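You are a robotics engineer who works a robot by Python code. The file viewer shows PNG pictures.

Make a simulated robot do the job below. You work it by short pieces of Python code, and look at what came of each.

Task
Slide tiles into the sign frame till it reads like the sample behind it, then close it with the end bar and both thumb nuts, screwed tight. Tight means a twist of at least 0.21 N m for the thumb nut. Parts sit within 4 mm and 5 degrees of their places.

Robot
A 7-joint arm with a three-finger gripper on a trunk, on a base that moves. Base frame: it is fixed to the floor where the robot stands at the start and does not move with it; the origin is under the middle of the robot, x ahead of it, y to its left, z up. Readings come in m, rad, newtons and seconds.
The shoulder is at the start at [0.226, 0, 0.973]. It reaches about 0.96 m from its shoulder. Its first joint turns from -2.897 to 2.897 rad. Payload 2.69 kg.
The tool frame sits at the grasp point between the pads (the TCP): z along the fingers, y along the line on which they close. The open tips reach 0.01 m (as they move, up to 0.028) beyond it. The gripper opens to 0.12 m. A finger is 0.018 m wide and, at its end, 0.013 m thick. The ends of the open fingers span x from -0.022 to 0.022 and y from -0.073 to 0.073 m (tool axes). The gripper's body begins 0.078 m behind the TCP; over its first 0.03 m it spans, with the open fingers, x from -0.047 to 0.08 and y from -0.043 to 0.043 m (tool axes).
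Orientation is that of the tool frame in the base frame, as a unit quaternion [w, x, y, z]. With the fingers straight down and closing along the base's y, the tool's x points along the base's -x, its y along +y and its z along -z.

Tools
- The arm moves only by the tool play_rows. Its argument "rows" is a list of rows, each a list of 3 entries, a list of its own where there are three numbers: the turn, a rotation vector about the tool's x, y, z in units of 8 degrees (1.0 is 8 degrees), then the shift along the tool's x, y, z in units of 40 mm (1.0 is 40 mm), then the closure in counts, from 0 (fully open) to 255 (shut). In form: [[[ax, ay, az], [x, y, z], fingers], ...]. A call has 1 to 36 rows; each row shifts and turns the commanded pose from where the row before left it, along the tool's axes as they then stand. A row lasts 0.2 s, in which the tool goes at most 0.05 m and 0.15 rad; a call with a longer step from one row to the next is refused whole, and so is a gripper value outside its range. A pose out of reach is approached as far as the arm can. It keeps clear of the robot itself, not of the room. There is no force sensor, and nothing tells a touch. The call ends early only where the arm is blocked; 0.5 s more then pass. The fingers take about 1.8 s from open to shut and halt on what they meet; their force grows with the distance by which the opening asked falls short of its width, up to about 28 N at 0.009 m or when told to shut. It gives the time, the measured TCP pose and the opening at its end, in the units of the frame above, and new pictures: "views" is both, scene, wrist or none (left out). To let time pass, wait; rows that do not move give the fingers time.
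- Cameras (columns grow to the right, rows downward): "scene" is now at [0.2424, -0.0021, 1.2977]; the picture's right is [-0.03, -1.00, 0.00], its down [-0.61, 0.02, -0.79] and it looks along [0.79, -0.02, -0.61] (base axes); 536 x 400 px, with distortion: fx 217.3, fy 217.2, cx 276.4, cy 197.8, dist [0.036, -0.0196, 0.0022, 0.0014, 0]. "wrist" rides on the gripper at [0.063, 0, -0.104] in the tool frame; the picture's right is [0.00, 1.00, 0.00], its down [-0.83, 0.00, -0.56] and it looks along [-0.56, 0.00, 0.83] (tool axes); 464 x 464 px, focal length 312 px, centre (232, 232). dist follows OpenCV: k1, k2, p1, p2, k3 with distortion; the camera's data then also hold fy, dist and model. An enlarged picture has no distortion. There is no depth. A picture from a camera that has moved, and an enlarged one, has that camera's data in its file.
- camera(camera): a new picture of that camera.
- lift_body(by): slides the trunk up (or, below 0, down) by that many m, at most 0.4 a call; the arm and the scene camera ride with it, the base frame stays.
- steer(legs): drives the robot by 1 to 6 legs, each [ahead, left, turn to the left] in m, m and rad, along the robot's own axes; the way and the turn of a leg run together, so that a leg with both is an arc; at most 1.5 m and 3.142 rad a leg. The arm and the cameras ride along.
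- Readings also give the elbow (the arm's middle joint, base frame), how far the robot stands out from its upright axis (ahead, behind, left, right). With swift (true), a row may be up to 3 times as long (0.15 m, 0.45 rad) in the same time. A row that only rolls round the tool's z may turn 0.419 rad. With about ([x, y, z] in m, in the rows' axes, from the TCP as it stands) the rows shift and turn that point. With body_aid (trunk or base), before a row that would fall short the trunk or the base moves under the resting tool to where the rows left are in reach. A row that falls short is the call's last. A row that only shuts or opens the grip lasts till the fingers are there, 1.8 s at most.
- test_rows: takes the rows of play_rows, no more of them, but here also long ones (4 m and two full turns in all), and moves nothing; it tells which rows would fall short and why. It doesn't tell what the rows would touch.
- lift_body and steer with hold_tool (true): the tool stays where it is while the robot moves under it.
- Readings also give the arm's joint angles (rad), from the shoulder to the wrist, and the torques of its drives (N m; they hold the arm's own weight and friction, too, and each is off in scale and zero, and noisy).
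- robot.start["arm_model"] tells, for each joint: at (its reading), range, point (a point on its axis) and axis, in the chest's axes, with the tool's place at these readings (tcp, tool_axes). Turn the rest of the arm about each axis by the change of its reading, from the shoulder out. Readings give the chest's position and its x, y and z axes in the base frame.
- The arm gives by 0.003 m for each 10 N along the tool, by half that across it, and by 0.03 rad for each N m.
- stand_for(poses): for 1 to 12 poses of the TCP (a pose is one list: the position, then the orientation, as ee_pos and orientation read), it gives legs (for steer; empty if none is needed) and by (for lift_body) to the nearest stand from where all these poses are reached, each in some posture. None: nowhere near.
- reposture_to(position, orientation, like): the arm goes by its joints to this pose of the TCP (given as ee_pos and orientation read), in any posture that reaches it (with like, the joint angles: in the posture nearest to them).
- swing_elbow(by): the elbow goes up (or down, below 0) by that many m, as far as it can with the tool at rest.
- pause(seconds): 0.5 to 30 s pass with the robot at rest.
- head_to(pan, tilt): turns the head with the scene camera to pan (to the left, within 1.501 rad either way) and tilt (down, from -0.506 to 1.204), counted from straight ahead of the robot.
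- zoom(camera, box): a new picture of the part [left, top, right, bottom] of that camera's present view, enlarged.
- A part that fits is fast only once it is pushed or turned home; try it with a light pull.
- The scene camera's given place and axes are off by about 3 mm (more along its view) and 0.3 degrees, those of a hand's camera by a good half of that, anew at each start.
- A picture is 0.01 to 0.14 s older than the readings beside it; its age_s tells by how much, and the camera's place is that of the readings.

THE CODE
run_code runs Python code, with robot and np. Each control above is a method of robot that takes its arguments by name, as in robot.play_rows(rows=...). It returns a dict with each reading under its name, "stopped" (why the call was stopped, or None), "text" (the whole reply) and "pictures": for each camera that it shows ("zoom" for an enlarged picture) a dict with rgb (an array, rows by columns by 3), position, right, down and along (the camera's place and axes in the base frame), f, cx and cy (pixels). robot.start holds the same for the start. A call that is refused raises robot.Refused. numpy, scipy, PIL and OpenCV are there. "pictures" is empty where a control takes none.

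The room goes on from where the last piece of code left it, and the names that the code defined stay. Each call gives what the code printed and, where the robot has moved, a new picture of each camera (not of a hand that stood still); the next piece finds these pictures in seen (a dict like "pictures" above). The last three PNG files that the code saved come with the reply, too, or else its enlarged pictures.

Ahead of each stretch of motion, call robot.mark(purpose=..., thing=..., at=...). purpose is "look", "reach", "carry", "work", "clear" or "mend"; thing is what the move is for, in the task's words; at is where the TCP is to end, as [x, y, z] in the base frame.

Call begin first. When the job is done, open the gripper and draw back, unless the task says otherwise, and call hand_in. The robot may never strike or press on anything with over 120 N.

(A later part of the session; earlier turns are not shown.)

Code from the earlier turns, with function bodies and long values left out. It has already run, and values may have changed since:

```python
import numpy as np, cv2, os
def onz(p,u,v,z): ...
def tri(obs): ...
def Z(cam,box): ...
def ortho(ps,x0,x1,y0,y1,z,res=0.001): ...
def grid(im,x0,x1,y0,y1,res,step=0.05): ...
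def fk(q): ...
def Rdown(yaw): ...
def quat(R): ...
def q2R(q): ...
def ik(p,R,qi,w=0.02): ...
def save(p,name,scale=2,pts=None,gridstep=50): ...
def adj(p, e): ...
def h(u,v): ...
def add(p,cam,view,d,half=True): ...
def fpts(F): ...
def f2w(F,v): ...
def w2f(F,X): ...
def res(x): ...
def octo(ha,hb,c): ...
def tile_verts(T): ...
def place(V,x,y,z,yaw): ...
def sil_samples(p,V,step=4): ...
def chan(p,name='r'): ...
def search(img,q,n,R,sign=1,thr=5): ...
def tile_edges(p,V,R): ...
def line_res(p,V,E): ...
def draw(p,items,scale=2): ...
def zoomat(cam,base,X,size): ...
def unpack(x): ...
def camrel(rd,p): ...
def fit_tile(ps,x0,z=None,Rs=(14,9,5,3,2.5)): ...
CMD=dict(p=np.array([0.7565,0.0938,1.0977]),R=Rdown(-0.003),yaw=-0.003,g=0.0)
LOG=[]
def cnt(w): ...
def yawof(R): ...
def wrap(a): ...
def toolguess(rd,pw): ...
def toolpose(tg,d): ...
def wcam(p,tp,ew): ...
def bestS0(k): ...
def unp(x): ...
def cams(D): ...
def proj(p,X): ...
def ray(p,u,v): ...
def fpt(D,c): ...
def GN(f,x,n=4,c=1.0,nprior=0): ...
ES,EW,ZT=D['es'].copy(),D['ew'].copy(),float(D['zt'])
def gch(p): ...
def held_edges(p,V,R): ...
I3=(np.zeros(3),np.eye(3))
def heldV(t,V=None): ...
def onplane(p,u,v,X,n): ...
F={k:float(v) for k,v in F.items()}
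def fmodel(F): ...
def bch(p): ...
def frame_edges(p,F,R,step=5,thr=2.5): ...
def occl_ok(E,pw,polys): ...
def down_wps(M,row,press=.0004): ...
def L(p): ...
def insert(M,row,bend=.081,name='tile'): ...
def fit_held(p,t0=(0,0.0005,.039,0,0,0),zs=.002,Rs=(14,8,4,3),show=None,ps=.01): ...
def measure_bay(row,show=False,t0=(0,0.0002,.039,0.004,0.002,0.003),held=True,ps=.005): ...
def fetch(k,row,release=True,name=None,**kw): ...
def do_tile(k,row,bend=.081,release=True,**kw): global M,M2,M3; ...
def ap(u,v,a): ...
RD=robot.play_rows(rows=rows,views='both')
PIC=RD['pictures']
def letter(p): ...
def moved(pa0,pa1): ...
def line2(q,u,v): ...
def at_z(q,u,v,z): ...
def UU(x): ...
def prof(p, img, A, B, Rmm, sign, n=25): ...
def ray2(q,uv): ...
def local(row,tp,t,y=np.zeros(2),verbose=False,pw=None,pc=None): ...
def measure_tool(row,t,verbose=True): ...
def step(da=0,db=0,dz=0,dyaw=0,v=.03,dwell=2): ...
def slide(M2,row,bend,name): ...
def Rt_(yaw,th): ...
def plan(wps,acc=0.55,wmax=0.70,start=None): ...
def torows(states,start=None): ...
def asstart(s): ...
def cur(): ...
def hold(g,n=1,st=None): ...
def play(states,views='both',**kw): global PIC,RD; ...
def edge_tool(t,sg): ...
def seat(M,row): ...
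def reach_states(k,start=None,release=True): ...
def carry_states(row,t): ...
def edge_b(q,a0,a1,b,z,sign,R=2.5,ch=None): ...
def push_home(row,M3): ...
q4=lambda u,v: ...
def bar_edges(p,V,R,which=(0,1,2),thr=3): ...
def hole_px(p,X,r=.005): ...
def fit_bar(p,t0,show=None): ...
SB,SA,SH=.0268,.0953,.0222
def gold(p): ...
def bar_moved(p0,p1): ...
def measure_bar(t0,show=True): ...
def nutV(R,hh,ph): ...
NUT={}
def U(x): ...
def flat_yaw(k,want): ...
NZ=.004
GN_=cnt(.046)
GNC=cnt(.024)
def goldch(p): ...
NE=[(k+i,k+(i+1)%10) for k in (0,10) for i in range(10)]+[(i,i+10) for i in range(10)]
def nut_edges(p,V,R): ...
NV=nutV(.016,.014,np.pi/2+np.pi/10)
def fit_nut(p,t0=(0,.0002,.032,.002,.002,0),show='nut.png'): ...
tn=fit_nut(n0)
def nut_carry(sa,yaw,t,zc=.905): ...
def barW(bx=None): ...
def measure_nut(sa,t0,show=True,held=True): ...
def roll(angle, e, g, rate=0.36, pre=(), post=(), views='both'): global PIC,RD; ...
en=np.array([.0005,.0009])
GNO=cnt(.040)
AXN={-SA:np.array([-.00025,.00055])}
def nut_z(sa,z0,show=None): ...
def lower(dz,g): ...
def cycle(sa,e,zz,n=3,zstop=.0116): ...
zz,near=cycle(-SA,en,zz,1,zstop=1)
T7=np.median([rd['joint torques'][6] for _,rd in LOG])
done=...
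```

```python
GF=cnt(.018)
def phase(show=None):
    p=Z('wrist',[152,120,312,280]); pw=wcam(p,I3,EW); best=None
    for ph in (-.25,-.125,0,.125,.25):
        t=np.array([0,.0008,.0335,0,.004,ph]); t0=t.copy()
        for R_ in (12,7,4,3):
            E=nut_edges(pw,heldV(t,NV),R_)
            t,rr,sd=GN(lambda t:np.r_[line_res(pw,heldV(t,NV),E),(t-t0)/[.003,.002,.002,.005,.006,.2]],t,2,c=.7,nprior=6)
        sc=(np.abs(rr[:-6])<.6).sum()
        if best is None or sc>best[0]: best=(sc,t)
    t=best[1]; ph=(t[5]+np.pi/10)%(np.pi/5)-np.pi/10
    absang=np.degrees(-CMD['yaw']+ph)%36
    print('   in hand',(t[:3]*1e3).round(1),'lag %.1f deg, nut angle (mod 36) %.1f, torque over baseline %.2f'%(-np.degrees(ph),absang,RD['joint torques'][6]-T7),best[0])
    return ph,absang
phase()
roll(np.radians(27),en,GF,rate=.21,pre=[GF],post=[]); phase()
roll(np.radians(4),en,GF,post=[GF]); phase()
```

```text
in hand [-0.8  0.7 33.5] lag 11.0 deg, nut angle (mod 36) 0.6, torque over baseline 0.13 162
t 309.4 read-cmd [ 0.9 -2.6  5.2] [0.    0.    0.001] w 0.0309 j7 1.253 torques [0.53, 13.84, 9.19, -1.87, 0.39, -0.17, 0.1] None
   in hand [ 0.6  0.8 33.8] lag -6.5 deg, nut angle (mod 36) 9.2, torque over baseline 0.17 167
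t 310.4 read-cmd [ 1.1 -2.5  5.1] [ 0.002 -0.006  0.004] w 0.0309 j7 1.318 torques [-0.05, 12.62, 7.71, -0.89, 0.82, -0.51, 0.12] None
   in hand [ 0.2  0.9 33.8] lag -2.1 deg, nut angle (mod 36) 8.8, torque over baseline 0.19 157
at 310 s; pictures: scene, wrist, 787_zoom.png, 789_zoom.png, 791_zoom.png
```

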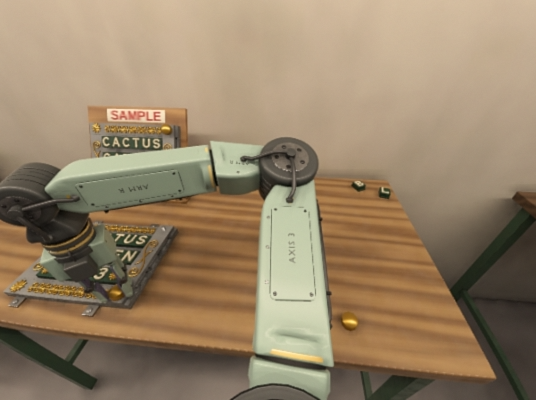

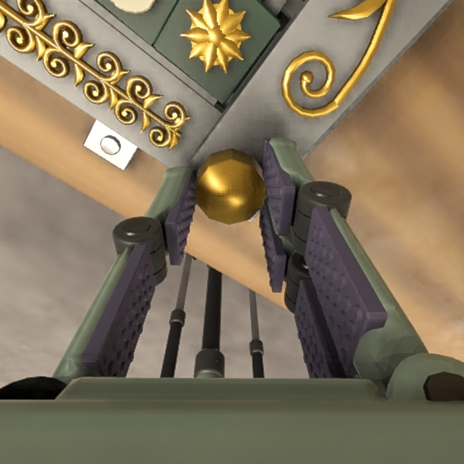

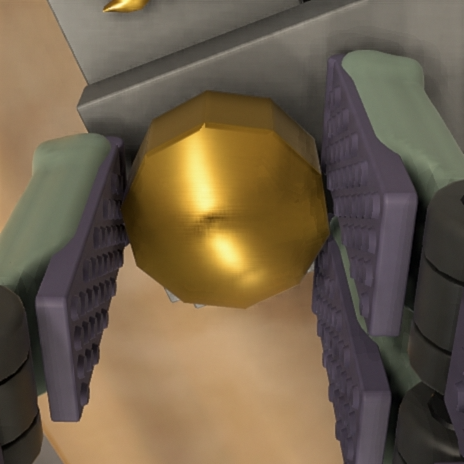

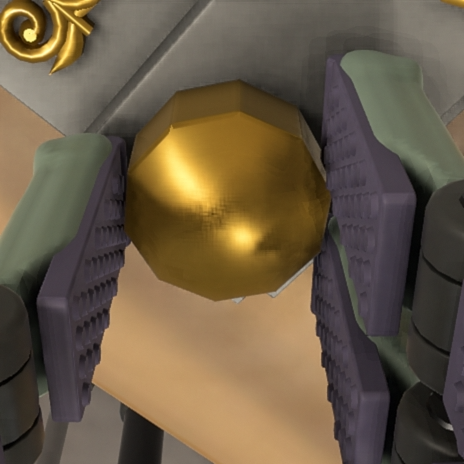

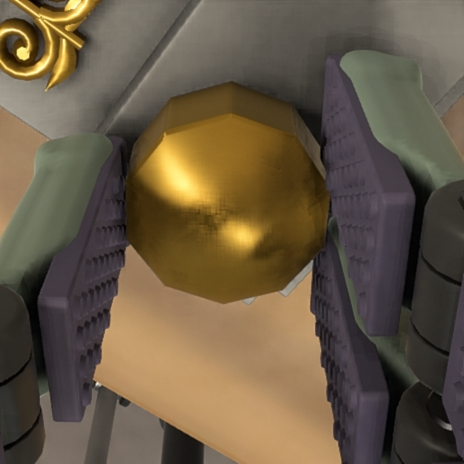

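```python
roll(np.radians(7),en,GF,post=[GF]); phase()
roll(np.radians(36),en,GF,rate=.32,post=[]); phase()
```

```text
t 311.0 read-cmd [ 0.9 -1.1  3.9] [ 0.002 -0.002  0.005] w 0.0309 j7 1.429 torques [-0.45, 12.82, 8.55, -1.26, 1.1, -0.28, 0.08] None
   in hand [-0.2  0.9 33.6] lag 3.8 deg, nut angle (mod 36) 9.9, torque over baseline 0.15 162
t 312.0 read-cmd [ 0.9 -1.5  3.4] [ 0.002 -0.    -0.004] w 0.0309 j7 2.084 torques [-0.75, 13.12, 8.61, -1.37, 1.08, -0.42, 0.08] None
   in hand [-0.4  0.9 33.2] lag 5.1 deg, nut angle (mod 36) 8.6, torque over baseline 0.15 155
at 312 s; pictures: scene, wrist, 794_zoom.png, 796_zoom.png
```

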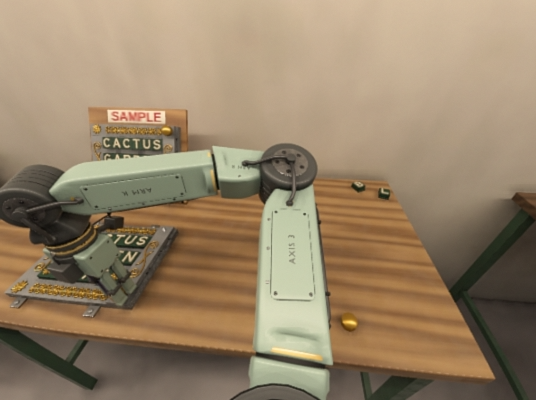

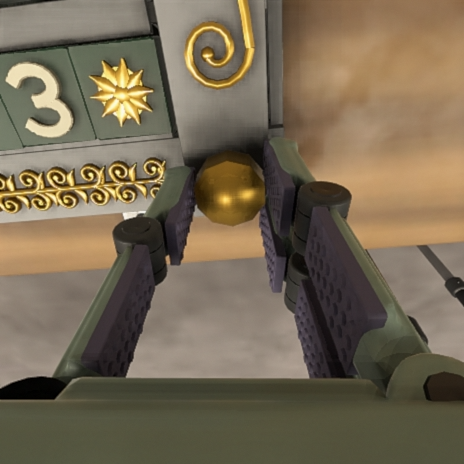

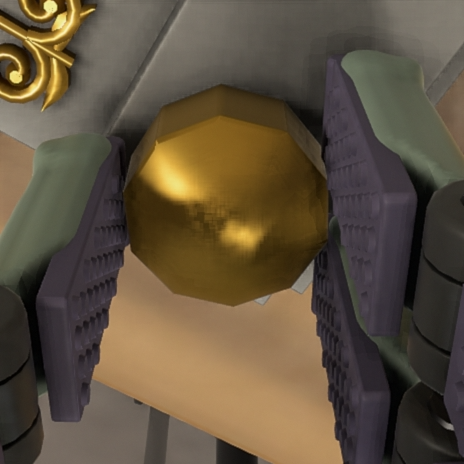

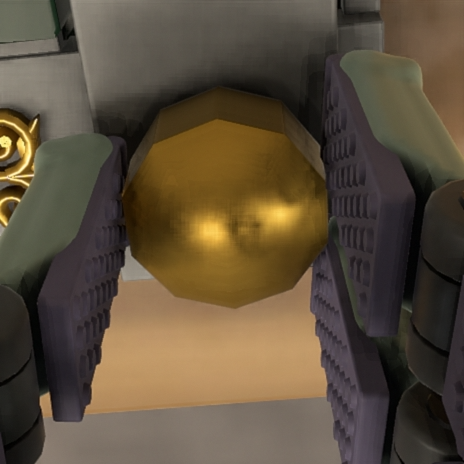

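```python
def nudge(a):
    global RD
    e=np.array([en[0],en[1],0.])
    RD=robot.play_rows(rows=[[[0,0,float(a/np.radians(8))],[0,0,0],int(round(GF))]],about=[float(v) for v in e],views='none')
    R2=Rt_(CMD['yaw']-a,0); CMD.update(p=CMD['p']+CMD['R']@e-R2@e,R=R2,yaw=CMD['yaw']-a); LOG.append((dict(CMD),RD))
    print(RD['time'],'step',a,'j7',RD['joint angles'][6],'torque %.2f'%(RD['joint torques'][6]-T7),RD['gripper_width'])
for a in (0,.012,.012,.012,.03,.03,.03,0): nudge(a)
phase()
```

```text
312.2 step 0 j7 2.086 torque 0.13 0.0309
312.6 step 0.012 j7 2.093 torque 0.18 0.0309
313.0 step 0.012 j7 2.103 torque 0.17 0.0309
313.4 step 0.012 j7 2.117 torque 0.18 0.0309
313.9 step 0.03 j7 2.147 torque 0.16 0.0309
314.3 step 0.03 j7 2.171 torque 0.21 0.0309
314.7 step 0.03 j7 2.197 torque 0.18 0.0309
314.9 step 0 j7 2.199 torque 0.19 0.0309
   in hand [-1.1  0.7 33.1] lag 12.4 deg, nut angle (mod 36) 8.5, torque over baseline 0.19 156
at 315 s; pictures: scene, wrist, 806_zoom.png
```

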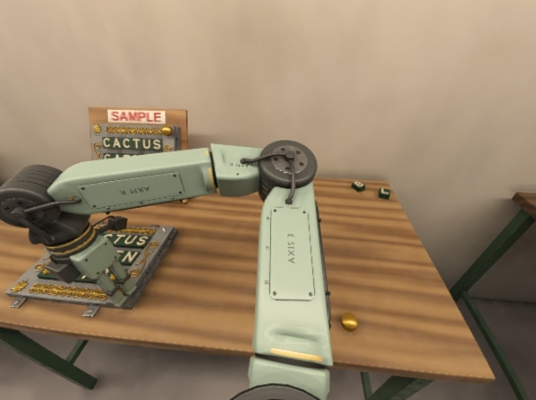

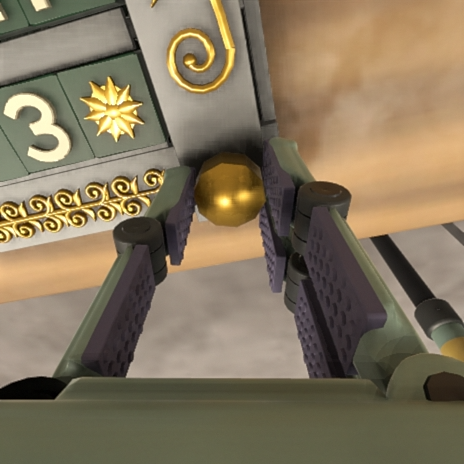

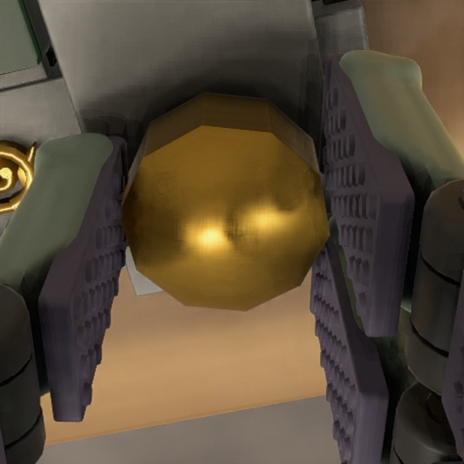

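```python
GF=255
for a in (0,.03,.03,.03,.03): nudge(a)
print(RD['joint torques']); phase()
```

```text
315.3 step 0 j7 2.199 torque 0.16 0.0309
315.9 step 0.03 j7 2.232 torque 0.14 0.0303
316.3 step 0.03 j7 2.251 torque 0.17 0.0303
316.7 step 0.03 j7 2.281 torque 0.25 0.0303
317.1 step 0.03 j7 2.302 torque 0.35 0.0303
[-1.13, 12.36, 8.33, -1.88, 0.92, -1.81, 0.28]
   in hand [-1.4  0.3 33.1] lag 17.5 deg, nut angle (mod 36) 10.3, torque over baseline 0.35 158
at 317 s; pictures: scene, wrist, 813_zoom.png
```

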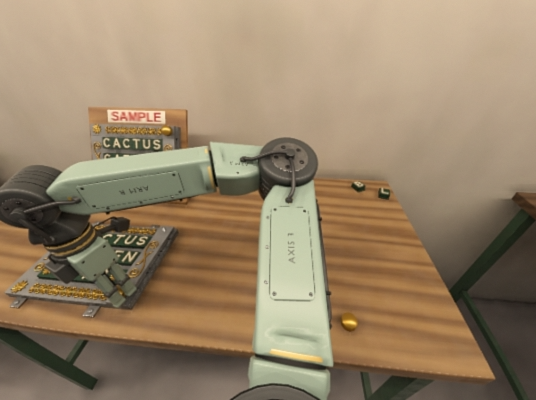

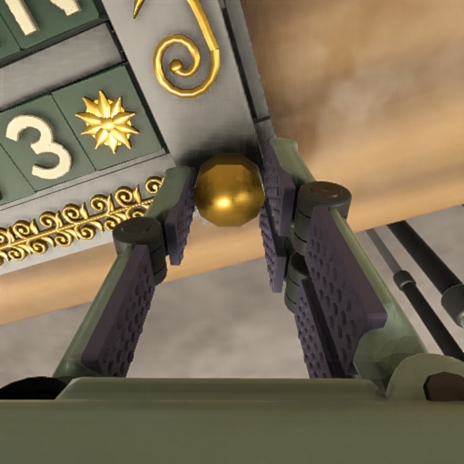

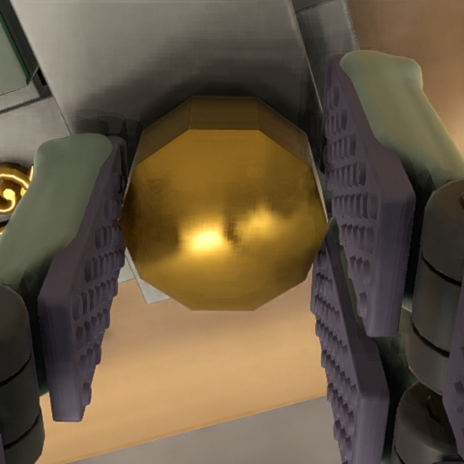

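```python
p=robot.camera(camera='scene')['pictures']['scene']
from PIL import Image
Image.fromarray(p['rgb']).resize((1072,800)).save('s.png')
p=robot.camera(camera='wrist')['pictures']['wrist']
Image.fromarray(p['rgb']).resize((928,928)).save('w.png')
```

```text
at 317 s; pictures: s.png, w.png
```

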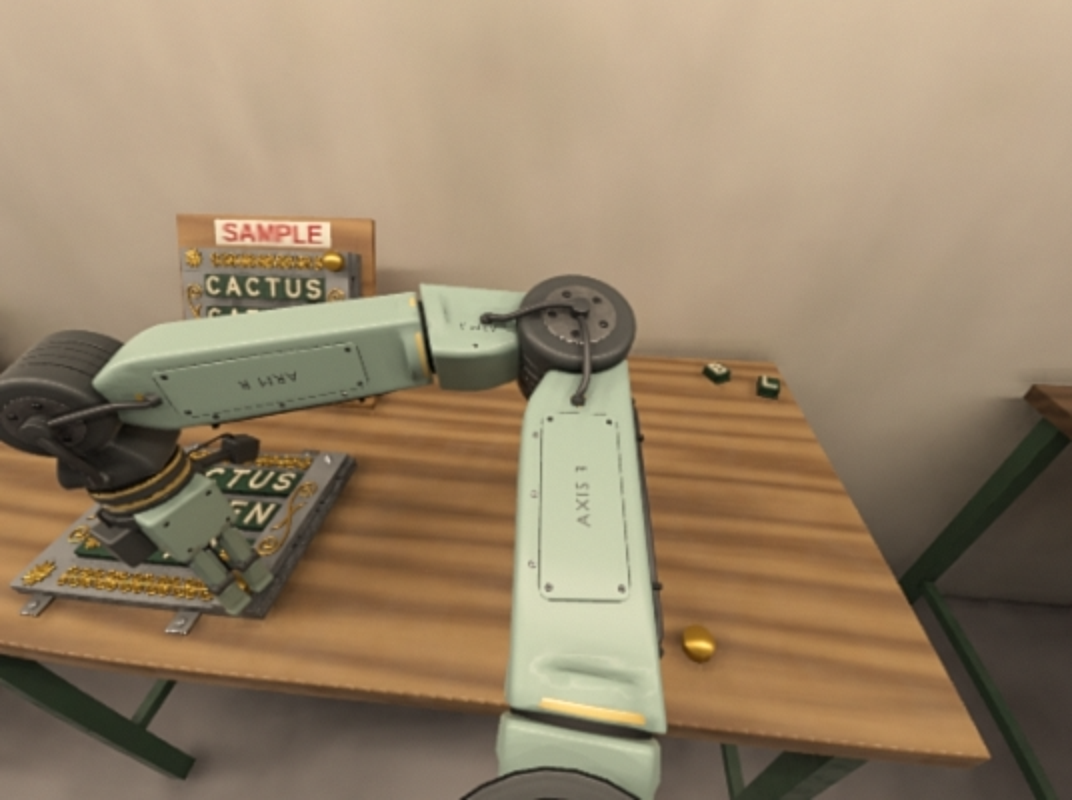

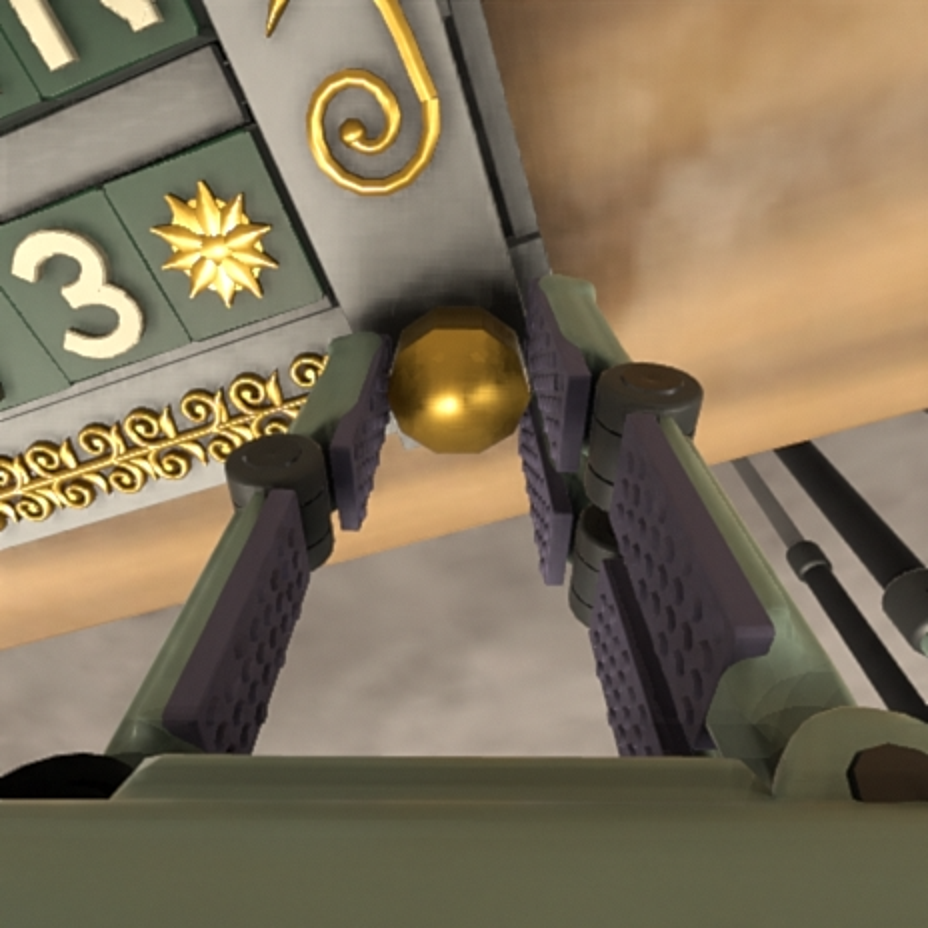

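```python
for c,r in LOG[-42:]:
    print(r['time'],'g',round(float(c['g'])),'j7 %.2f'%r['joint angles'][6],'tq7',r['joint torques'][6],'tq5,6',r['joint torques'][4:6],'w',r['gripper_width'],((np.array(r['ee_pos'])-c['p'])*1e3).round(1))
print(robot.start['arm_model'])
```

```text
248.3 g 193 j7 1.68 tq7 -0.08 tq5,6 [0.19, -0.09] w 0.0392 [ 0.6 -1.6  2.1]
249.3 g 193 j7 1.69 tq7 -0.05 tq5,6 [0.17, -0.13] w 0.0392 [ 1.5 -2.5  1.9]
250.8 g 159 j7 1.70 tq7 -0.08 tq5,6 [0.1, -0.26] w 0.0447 [-0.5 -1.9  4.6]
255.9 g 204 j7 -0.22 tq7 -0.05 tq5,6 [0.17, -0.14] w 0.0311 [ 1.2 -0.3  3. ]
260.5 g 204 j7 -2.74 tq7 -0.01 tq5,6 [0.24, -0.24] w 0.0311 [ 2.5 -1.2  3.5]
261.6 g 204 j7 -2.74 tq7 -0.04 tq5,6 [0.26, 0.74] w 0.0311 [ 0.7 -1.   3.6]
262.5 g 204 j7 -2.73 tq7 -0.08 tq5,6 [0.34, 1.27] w 0.0311 [ 1.1 -1.2  3.5]
263.4 g 204 j7 -2.73 tq7 -0.07 tq5,6 [0.12, 0.09] w 0.0311 [ 1.6 -1.5  5.1]
266.2 g 204 j7 0.35 tq7 -0.09 tq5,6 [0.91, -0.01] w 0.0311 [ 0.8 -0.8  4.8]
268.1 g 204 j7 2.85 tq7 -0.08 tq5,6 [0.47, -0.2] w 0.0311 [ 0.9 -0.9  3.9]
268.8 g 170 j7 2.85 tq7 -0.09 tq5,6 [0.16, -0.07] w 0.0399 [ 1.5 -1.1  4.3]
273.4 g 204 j7 -2.73 tq7 -0.12 tq5,6 [0.19, -0.09] w 0.031 [ 1.8 -0.6  3.9]
277.2 g 204 j7 2.85 tq7 -0.02 tq5,6 [0.09, -1.27] w 0.0309 [ 1.3 -0.6  2.9]
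277.9 g 170 j7 2.84 tq7 -0.1 tq5,6 [0.18, -0.04] w 0.0396 [0.7 0.5 3.5]
282.6 g 204 j7 -2.73 tq7 -0.1 tq5,6 [0.14, -0.09] w 0.0311 [ 0.8 -1.7  3.3]
286.6 g 204 j7 2.86 tq7 -0.16 tq5,6 [0.2, -0.13] w 0.0311 [ 0.7 -1.5  2.6]
288.0 g 170 j7 2.86 tq7 -0.06 tq5,6 [0.11, -0.18] w 0.0402 [ 0.8 -1.2  2.4]
292.6 g 204 j7 -2.73 tq7 -0.04 tq5,6 [0.72, -0.3] w 0.031 [ 0.7 -1.1  2.5]
296.6 g 204 j7 2.85 tq7 -0.14 tq5,6 [0.27, 0.02] w 0.031 [ 1.2 -0.   2.3]
298.0 g 170 j7 2.84 tq7 -0.04 tq5,6 [0.1, -0.18] w 0.0399 [1.2 0.1 3.8]
302.6 g 204 j7 -2.74 tq7 -0.12 tq5,6 [-0.49, 0.23] w 0.0309 [1.2 0.1 3.9]
305.4 g 204 j7 -0.47 tq7 -0.06 tq5,6 [0.01, 0.03] w 0.0309 [1.4 0.  2.9]
306.2 g 204 j7 -0.06 tq7 0.04 tq5,6 [-0.03, 0.68] w 0.0309 [ 1.1 -0.3  5.1]
307.2 g 204 j7 0.37 tq7 -0.01 tq5,6 [0.59, -0.33] w 0.0304 [0.9 0.1 3.4]
307.9 g 204 j7 0.78 tq7 0.06 tq5,6 [1.6, -0.08] w 0.0309 [ 2.  -0.6  3.7]
309.4 g 217 j7 1.25 tq7 0.1 tq5,6 [0.39, -0.17] w 0.0309 [ 0.9 -2.6  5.2]
310.4 g 217 j7 1.32 tq7 0.12 tq5,6 [0.82, -0.51] w 0.0309 [ 1.1 -2.5  5.1]
311.0 g 217 j7 1.43 tq7 0.08 tq5,6 [1.1, -0.28] w 0.0309 [ 0.9 -1.1  3.9]
312.0 g 217 j7 2.08 tq7 0.08 tq5,6 [1.08, -0.42] w 0.0309 [ 0.9 -1.5  3.4]
312.2 g 217 j7 2.09 tq7 0.06 tq5,6 [0.98, -0.44] w 0.0309 [ 0.9 -1.5  3.4]
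312.6 g 217 j7 2.09 tq7 0.11 tq5,6 [0.98, -0.69] w 0.0309 [ 0.8 -1.5  3.4]
313.0 g 217 j7 2.10 tq7 0.1 tq5,6 [1.23, -0.71] w 0.0309 [ 2.3 -2.2  5. ]
313.4 g 217 j7 2.12 tq7 0.11 tq5,6 [1.17, -0.72] w 0.0309 [ 2.3 -2.3  5. ]
313.9 g 217 j7 2.15 tq7 0.09 tq5,6 [1.4, -1.59] w 0.0309 [ 2.3 -2.4  4.9]
314.3 g 217 j7 2.17 tq7 0.14 tq5,6 [1.69, -1.77] w 0.0309 [ 2.3 -2.4  4.9]
314.7 g 217 j7 2.20 tq7 0.11 tq5,6 [1.36, -0.68] w 0.0309 [ 2.6 -2.6  4.9]
314.9 g 217 j7 2.20 tq7 0.12 tq5,6 [1.26, -0.77] w 0.0309 [ 2.6 -2.6  4.9]
315.3 g 217 j7 2.20 tq7 0.09 tq5,6 [1.18, -0.83] w 0.0309 [ 2.6 -2.6  4.9]
315.9 g 217 j7 2.23 tq7 0.07 tq5,6 [0.9, -1.42] w 0.0303 [ 1.8 -3.8  3.6]
316.3 g 217 j7 2.25 tq7 0.1 tq5,6 [1.24, -1.81] w 0.0303 [ 1.8 -4.1  3.6]
316.7 g 217 j7 2.28 tq7 0.18 tq5,6 [1.33, -1.74] w 0.0303 [ 1.4 -4.1  3.6]
317.1 g 217 j7 2.30 tq7 0.28 tq5,6 [0.92, -1.81] w 0.0303 [ 1.5 -4.1  3.5]
{'at': [0.83409, 2.06979, -0.90024, 1.82055, -0.85573, 1.99299, -1.81846], 'range': [[-2.86234, 2.86234], [-1.15192, 2.16421], [-2.56563, 2.56563], [0.03491, 2.56563], [-2.86234, 2.86234], [-2.00713, 2.00713], [-3.00197, 3.00197]], 'point': [[0.1, 0.0, 0.1], [0.1, 0.0, 0.0], [0.1637, -0.0702, 0.0517], [0.3258, -0.2078, 0.1915], [0.375, -0.1217, 0.2599], [0.4296, 0.0948, 0.3604], [0.4296, 0.0948, 0.2904]], 'axis': [[0.0, 0.0, -1.0], [-0.7407, -0.6718, 0.0], [0.59, -0.6504, 0.4785], [-0.7121, -0.1398, 0.688], [0.2229, 0.8842, 0.4105], [-0.9696, 0.2448, -0.0008], [0.0009, 0.0005, -1.0]], 'slides': [False, False, False, False, False, False, False], 'tcp': [0.4298, 0.0949, 0.125], 'tool_axes': [[-1.0, -0.0003, -0.0009], [-0.0003, 1.0, 0.0005], [0.0009, 0.0005, -1.0]]}
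at 317 s; pictures: none, as the robot has not moved
```

```python
near=sorted(LOG,key=lambda cr:np.linalg.norm(cr[0]['p'][:2]-NUT[2][:2]))[:6]
for c,r in near: print(L(c['p']),round(float(c['yaw']),2),r['joint angles'],'sum %.2f'%(c['yaw']+r['joint angles'][6]),r['elbow'],r['chest position'])
yn=flat_yaw(2,-1.3); print(yn)
P2=np.r_[NUT[2][:2],ZT+NZ+.0278]-np.array([.0005,-.001,.0015])
def reach2(yn,start=None):
    s=start or CMD; dy=yn-s['yaw']
    return plan([dict(p=np.r_[s['p'][:2],.915],yaw=s['yaw']+.04*dy,g=GNO,r=.02),
                 dict(p=[.70,.05,.915],yaw=s['yaw']+.55*dy,g=GN_,r=.1),
                 dict(p=np.r_[P2[:2],.915],yaw=s['yaw']+.97*dy,r=.02),
                 dict(p=P2+[0,0,.018],yaw=yn,v=.1)],wmax=.73,start=start)
st=reach2(yn,dict(CMD,g=GNO)); print(len(st))
print(robot.test_rows(rows=torows(st))['text'])
print(f2w(F,[SA,SB,SH]))
```

```text
[0.736, -0.1833, 0.8578] -3.59 [1.681, 1.782, -1.3, 2.225, -1.234, 1.655, 1.026] sum -2.56 [0.4206, -0.3554, 1.0571] [0.3279, -0.0024, 0.9714]
[0.7655, -0.2738, 0.8578] -3.26 [1.693, 1.742, -1.354, 1.988, -1.323, 1.693, 0.445] sum -2.81 [0.4182, -0.3578, 1.0421] [0.327, -0.0005, 0.9738]
[0.7391, -0.0045, 0.858] -3.02 [1.234, 1.761, -1.253, 2.372, -1.203, 1.648, 1.051] sum -1.97 [0.5734, -0.3247, 1.0536] [0.3288, -0.0003, 0.9763]
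[0.6369, -0.3599, 0.858] -3.3 [2.093, 1.761, -1.346, 2.058, -1.297, 1.679, 0.159] sum -3.14 [0.2799, -0.3214, 1.0478] [0.3274, -0.0012, 0.9708]
[0.8513, -0.2322, 0.8573] -3.24 [1.436, 1.894, -1.51, 1.812, -1.243, 1.555, 0.469] sum -2.77 [0.5061, -0.3348, 1.0914] [0.3288, -0.0014, 0.9729]
[0.851, -0.2337, 0.915] -3.23 [1.44, 1.96, -1.426, 1.745, -1.164, 1.639, 0.436] sum -2.80 [0.5041, -0.3255, 1.1148] [0.3288, -0.0014, 0.9729]
-1.3641113717834255
19
every row is in reach
[0.8932 0.299  0.8574]
at 317 s; pictures: scene, wrist
```

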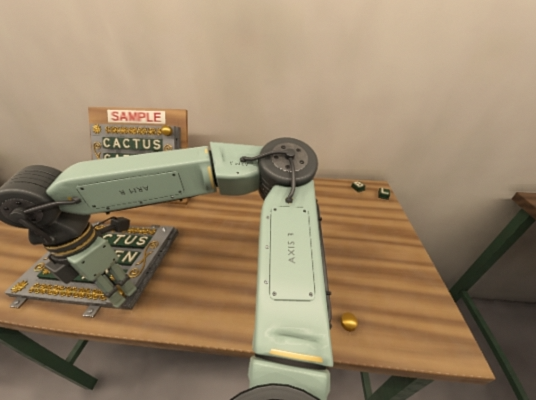

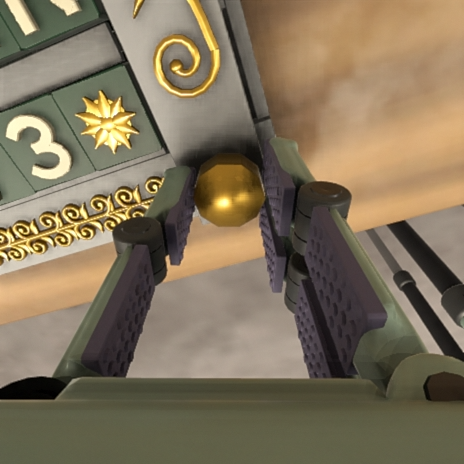

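```python
robot.mark(purpose="work",thing="thumb nut on the near stud",at=L(CMD['p']))
CMD['g']=255
nudge(.03); phase()
```

```text
317.5 step 0.03 j7 2.328 torque 0.38 0.0309
   in hand [-1.6  0.3 33. ] lag -17.0 deg, nut angle (mod 36) 10.5, torque over baseline 0.38 158
at 317 s; pictures: scene, wrist, 820_zoom.png
```

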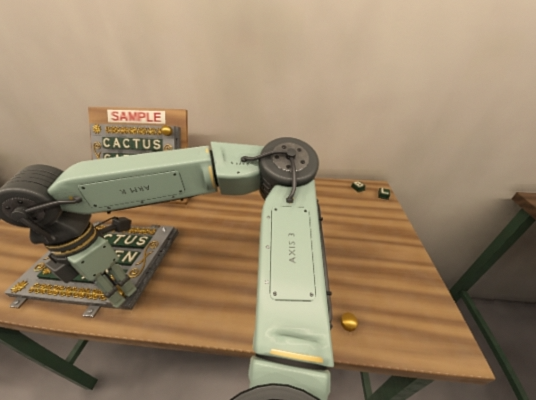

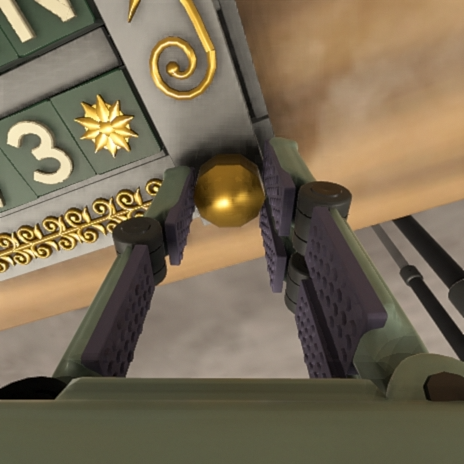

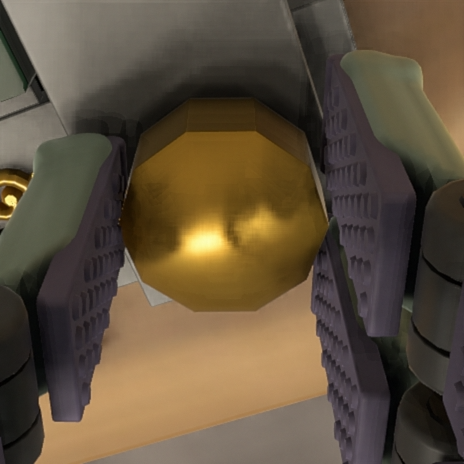

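```python
robot.mark(purpose="clear",thing="thumb nut on the near stud",at=L(np.r_[CMD['p'][:2],.905]))
play(hold(GN_,1),views='none')
robot.mark(purpose="reach",thing="second thumb nut",at=L(P2))
s=CMD; dy=yn-s['yaw']
st=plan([dict(p=np.r_[s['p'][:2],.915],yaw=s['yaw']+.03*dy,g=GN_,r=.02),
         dict(p=[.70,.05,.915],yaw=s['yaw']+.55*dy,r=.1),
         dict(p=np.r_[P2[:2],.915],yaw=s['yaw']+.97*dy,r=.02),
         dict(p=P2+[0,0,.018],yaw=yn,v=.1)],wmax=.73)
play(st+hold(GN_,1,st[-1]))
print(RD['joint angles'])
Rm=q2R(RD['orientation']); t0=Rm.T@(np.r_[NUT[2][:2],ZT+NZ*0]-np.array(RD['ee_pos'])); print(t0, NZ)
pa=Z('wrist',[142,80,322,260]); 
```

```text
t 318.2 cmd [0.7028 0.3261 0.8754] read-cmd mm [-0.  -1.1  2.9] rot [ 0.     0.    -0.007] w 0.0459 stopped None
t 322.4 cmd [ 0.6387 -0.1573  0.8675] read-cmd mm [-2.  -0.5  3.6] rot [ 0.003  0.    -0.004] w 0.0459 stopped None
[1.934, 1.749, -1.131, 2.505, -1.108, 1.676, -1.145]
[-0.0012  0.0023  0.0519] 0.004
at 322 s; pictures: scene, wrist, 824_zoom.png
```

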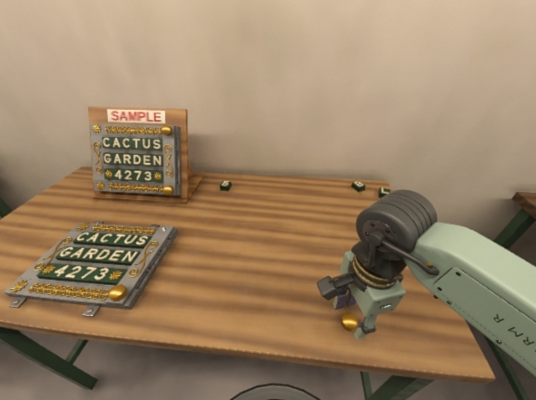

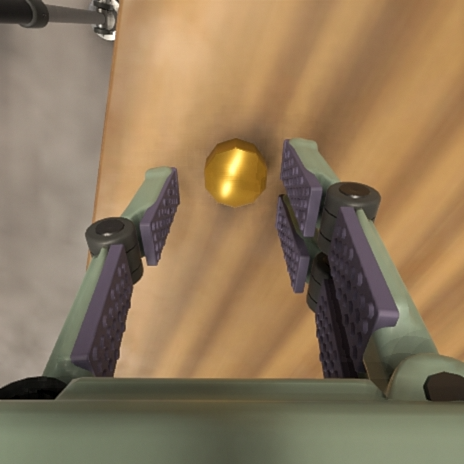

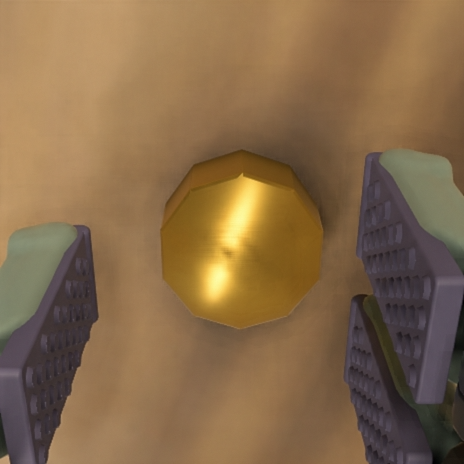

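```python
tt=fit_nut(pa,(-.001,.002,.051,.002,.002,0))
print(Rm@tt[:3]+RD['ee_pos'])
```

```text
nut in hand [-1.    3.42 52.57] [0.001 0.002 0.001] 172 0.15
[ 0.6402 -0.1579  0.8185]
at 322 s; pictures: nut.png
```

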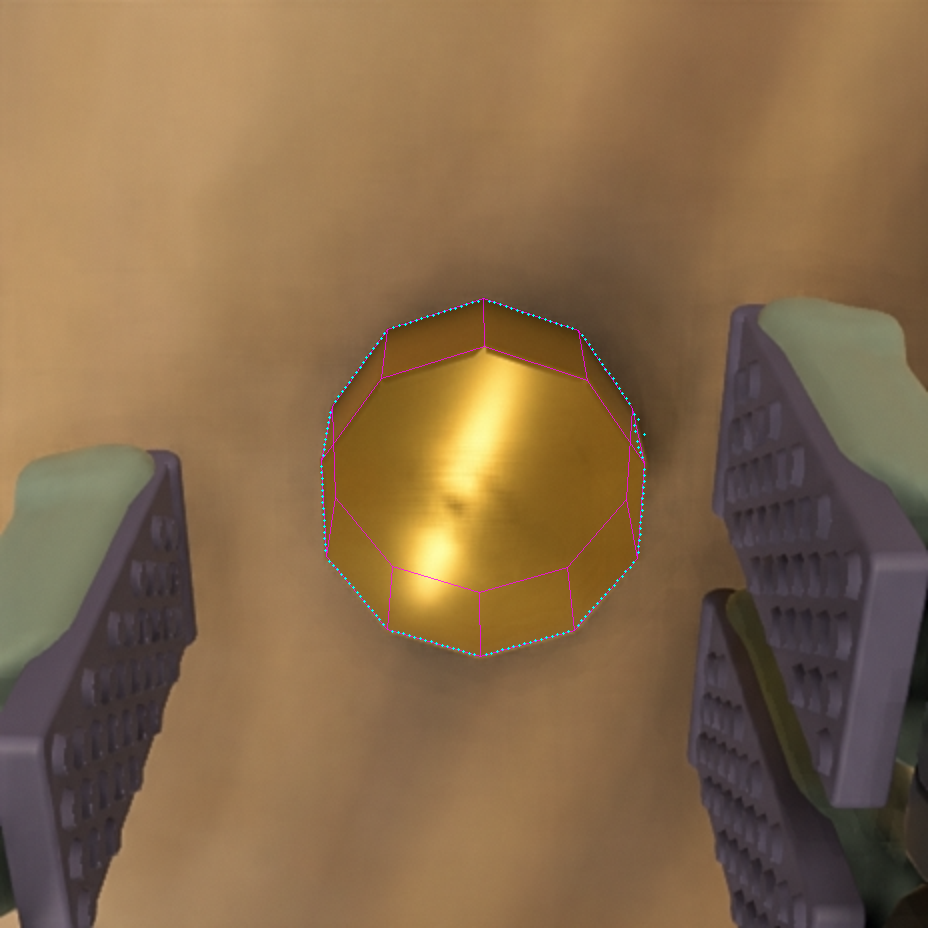

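```python
pz=Z('scene',[60,90,230,330])
Image.fromarray(pz['rgb']).resize((pz['rgb'].shape[1]*2,pz['rgb'].shape[0]*2)).save('z.png'); print(pz['rgb'].shape)
def bp(p,u,v,z):
    d=np.array(p['right'])*(u-p['cx'])/p['f']+np.array(p['down'])*(v-p['cy'])/p['f']+np.array(p['along']); o=np.array(p['position']); return o+d*(z-o[2])/d[2]
```

```text
(396, 536, 3)
at 322 s; pictures: z.png
```

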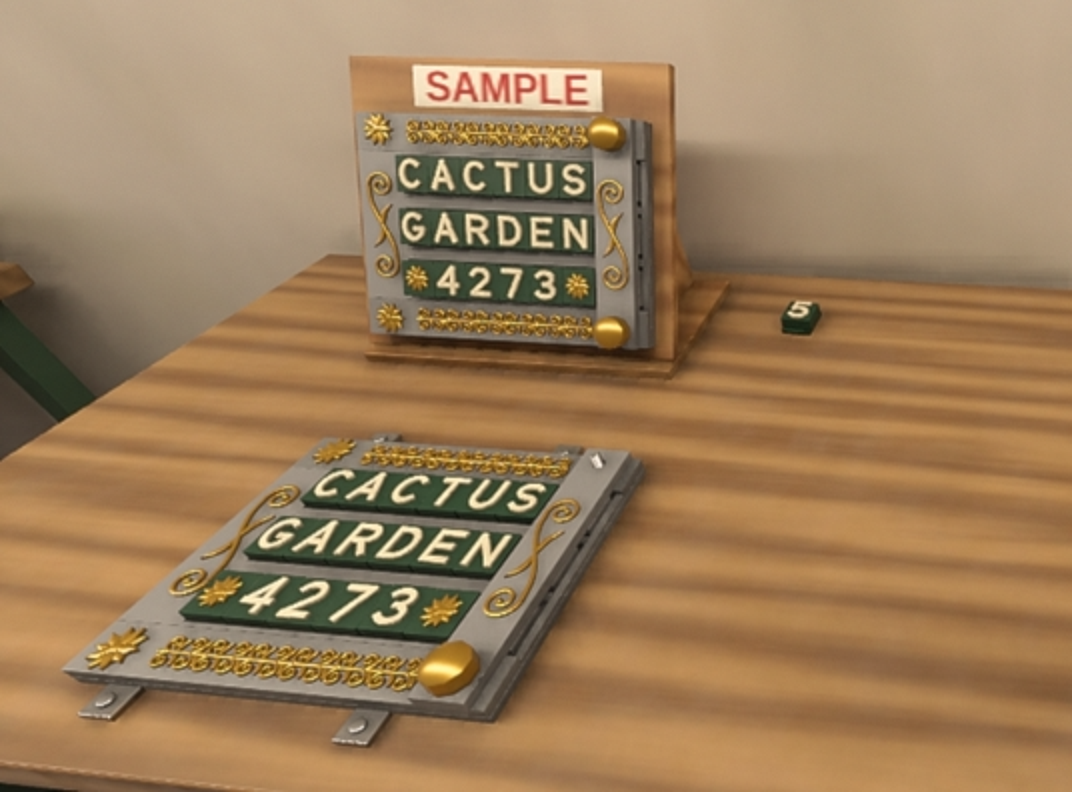

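```python
for uv in [(366,360),(668,378),(598,467)]:
    print(uv,bp(pz,uv[0]/2,uv[1]/2,ZT if uv[1]<400 else .845))
S2=f2w(F,[SA,SB,SH]); A=bp(pz,183,180,ZT);B=bp(pz,334,189,ZT); n=np.array([-(B-A)[1],(B-A)[0]]); n/=np.linalg.norm(n); print('distance',(A-S2)[:2]@n)
# the sample's upper nut: assume it stands over the foot's front edge, less 0..30 mm
for z in (1.0,1.03,1.06): print(z,bp(pz,605/2,133/2,z))
```

```text
(366, 360) [1.0793 0.6255 0.8192]
(668, 378) [1.0379 0.2911 0.8192]
(598, 467) [0.8865 0.2994 0.845 ]
distance 0.14462804258429712
1.0 [1.2554 0.3797 1.    ]
1.03 [1.1738 0.3411 1.03  ]
1.06 [1.0923 0.3025 1.06  ]
at 322 s; pictures: none, as the robot has not moved
```

```python
d=Rm@(tt[:3]-np.array([.0003,.0009,.0337]))
tgt=CMD['p']+d; print(d,tgt)
robot.mark(purpose="reach",thing="second thumb nut",at=L(tgt))
st=plan([dict(p=tgt,v=.06)])
play(st+hold(GN_,1,st[-1])+hold(GNC,2,st[-1]))
tn=fit_nut(Z('wrist',[152,120,312,280]))
```

```text
[ 0.0027 -0.0007 -0.0189] [ 0.6414 -0.158   0.8487]
t 324.5 cmd [ 0.6414 -0.158   0.8487] read-cmd mm [-1.8  0.8  2.6] rot [ 0.003  0.    -0.004] w 0.0308 stopped None
nut in hand [ 0.52  0.9  32.97] [-0.003  0.003 -0.003] 205 0.24
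at 325 s; pictures: scene, wrist, nut.png
```

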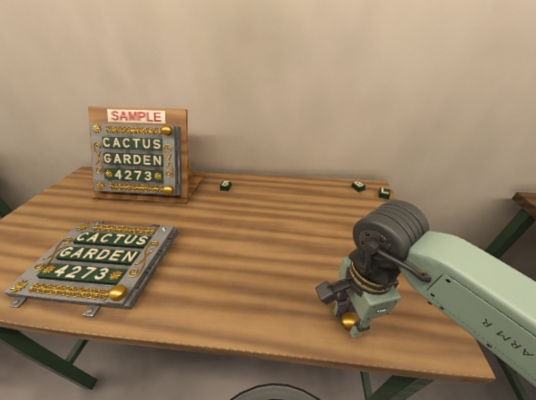

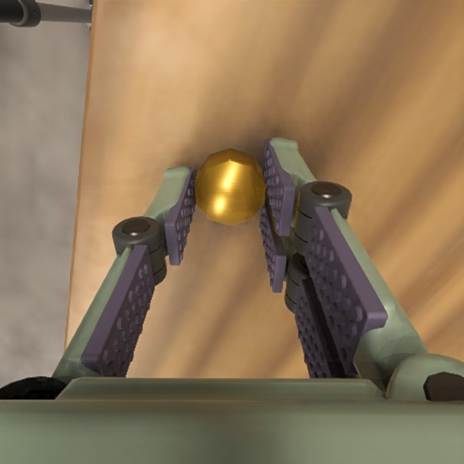

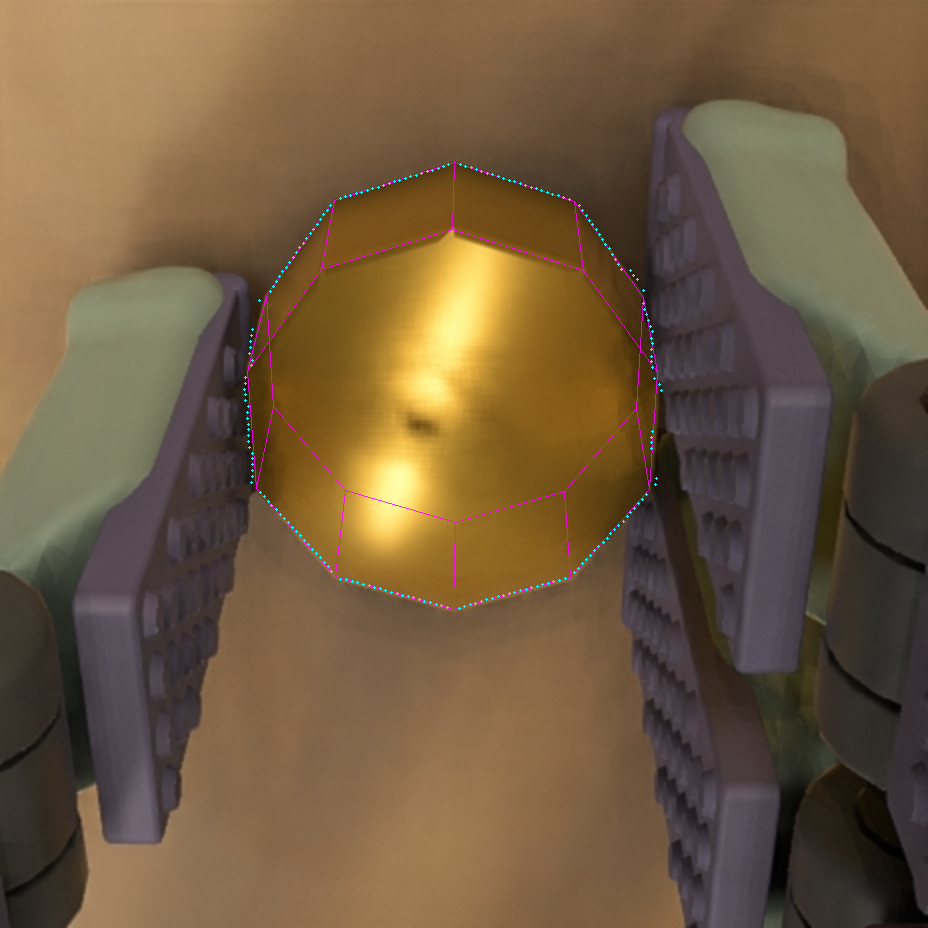

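```python
near=sorted(LOG,key=lambda cr:np.linalg.norm(cr[0]['p'][:2]-S2[:2]))[:8]
for c,r in near: print(L(c['p']),round(float(c['yaw']),2),round(float(c['th']),2),r['joint angles'],'sum %.2f'%(c['yaw']+r['joint angles'][6]))
for y in (0.9,1.0,1.1,1.2,1.3):
    st=nut_carry(SA,y,tn); print(y,len(st),robot.test_rows(rows=torows(st))['text'][:200])
```

```text
Traceback (most recent call last):
  File "code108", line 2, in <module>
    for c,r in near: print(L(c['p']),round(float(c['yaw']),2),round(float(c['th']),2),r['joint angles'],'sum %.2f'%(c['yaw']+r['joint angles'][6]))
                                                                          ~^^^^^^
KeyError: 'th'
at 325 s; pictures: none, as the robot has not moved
```

```python
for c,r in near: print(L(c['p']),round(float(c['yaw']),2),round(float(c.get('th',0)),2),r['joint angles'],'sum %.2f'%(c['yaw']+r['joint angles'][6]))
for y in (0.9,1.0,1.1,1.2,1.3):
    st=nut_carry(SA,y,tn); print(y,len(st),robot.test_rows(rows=torows(st))['text'][:200])
```

```text
[0.85, 0.306, 0.8762] -3.28 0.0 [0.23, 1.897, -1.508, 1.644, -1.241, 1.607, 1.567] sum -1.71
[0.85, 0.306, 0.8618] -3.28 0.0 [0.229, 1.883, -1.527, 1.658, -1.258, 1.59, 1.573] sum -1.70
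[0.8498, 0.306, 0.8645] -3.28 0.0 [0.23, 1.894, -1.534, 1.655, -1.243, 1.58, 1.566] sum -1.71
[0.8499, 0.3062, 0.8728] -3.27 0.0 [0.229, 1.915, -1.531, 1.651, -1.22, 1.581, 1.557] sum -1.72
[0.8499, 0.3062, 0.8656] -3.27 0.0 [0.227, 1.906, -1.538, 1.653, -1.227, 1.571, 1.557] sum -1.72
[0.8499, 0.3062, 0.864] -3.27 0.0 [0.229, 1.904, -1.539, 1.656, -1.229, 1.569, 1.557] sum -1.72
[0.8491, 0.3066, 0.8736] -3.27 0.0 [0.227, 1.904, -1.525, 1.651, -1.234, 1.585, 1.559] sum -1.71
[0.8491, 0.3066, 0.8648] -3.27 0.0 [0.227, 1.895, -1.536, 1.66, -1.244, 1.573, 1.564] sum -1.71
0.9 19 every row is in reach
1.0 19 every row is in reach
1.1 20 every row is in reach
1.2 20 every row is in reach
1.3 21 every row is in reach
at 325 s; pictures: scene, wrist
```

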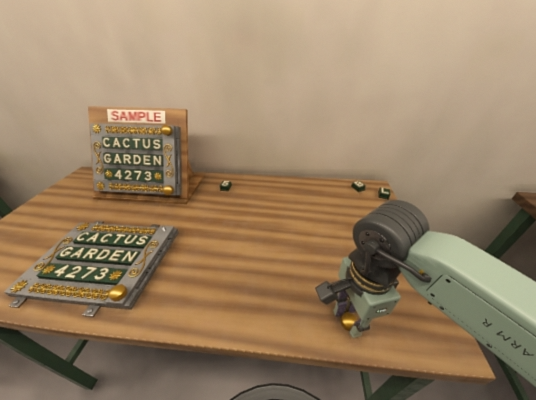

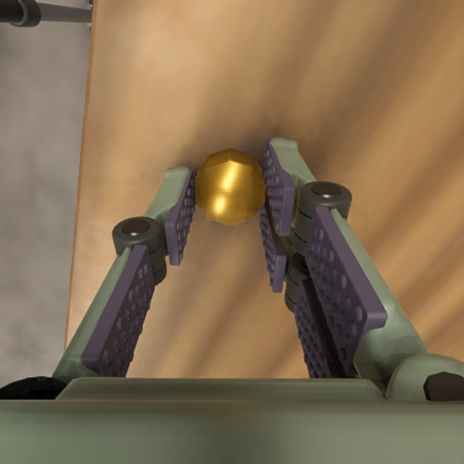

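```python
st=nut_carry(SA,0.9,tn)
robot.mark(purpose="carry",thing="second thumb nut",at=L(st[-1][:3]))
play(st+hold(GNC,2,st[-1])); print(RD['joint angles'],RD['joint torques'])
MN=measure_nut(SA,tn)
```

```text
t 328.8 cmd [0.8937 0.2997 0.8912] read-cmd mm [-0.3 -1.   0.2] rot [ 0.     0.004 -0.008] w 0.0308 stopped None
[0.197, 1.838, -1.457, 1.492, -1.306, 1.7, -2.714] [0.2, 18.41, 9.02, -1.21, 0.19, -0.01, -0.02]
nut in hand [ 0.27  0.9  33.34] [-0.002  0.006 -0.006] 185 0.32
nut base minus stud a,b; z over rail [ 0.72 -0.54 23.27] axis [0.006 0.004] in hand [ 0.36  0.89 33.14] [-0.     0.004 -0.008] tool-cmd [ 1.34 -1.46  0.43] bar [-0.6 27.3  9.9] [(241, 0.14), (199, 0.18)] [(156, 0.12), (156, 0.15)] (64, 0.32)
at 329 s; pictures: scene, wrist, m1.png, m2.png
```

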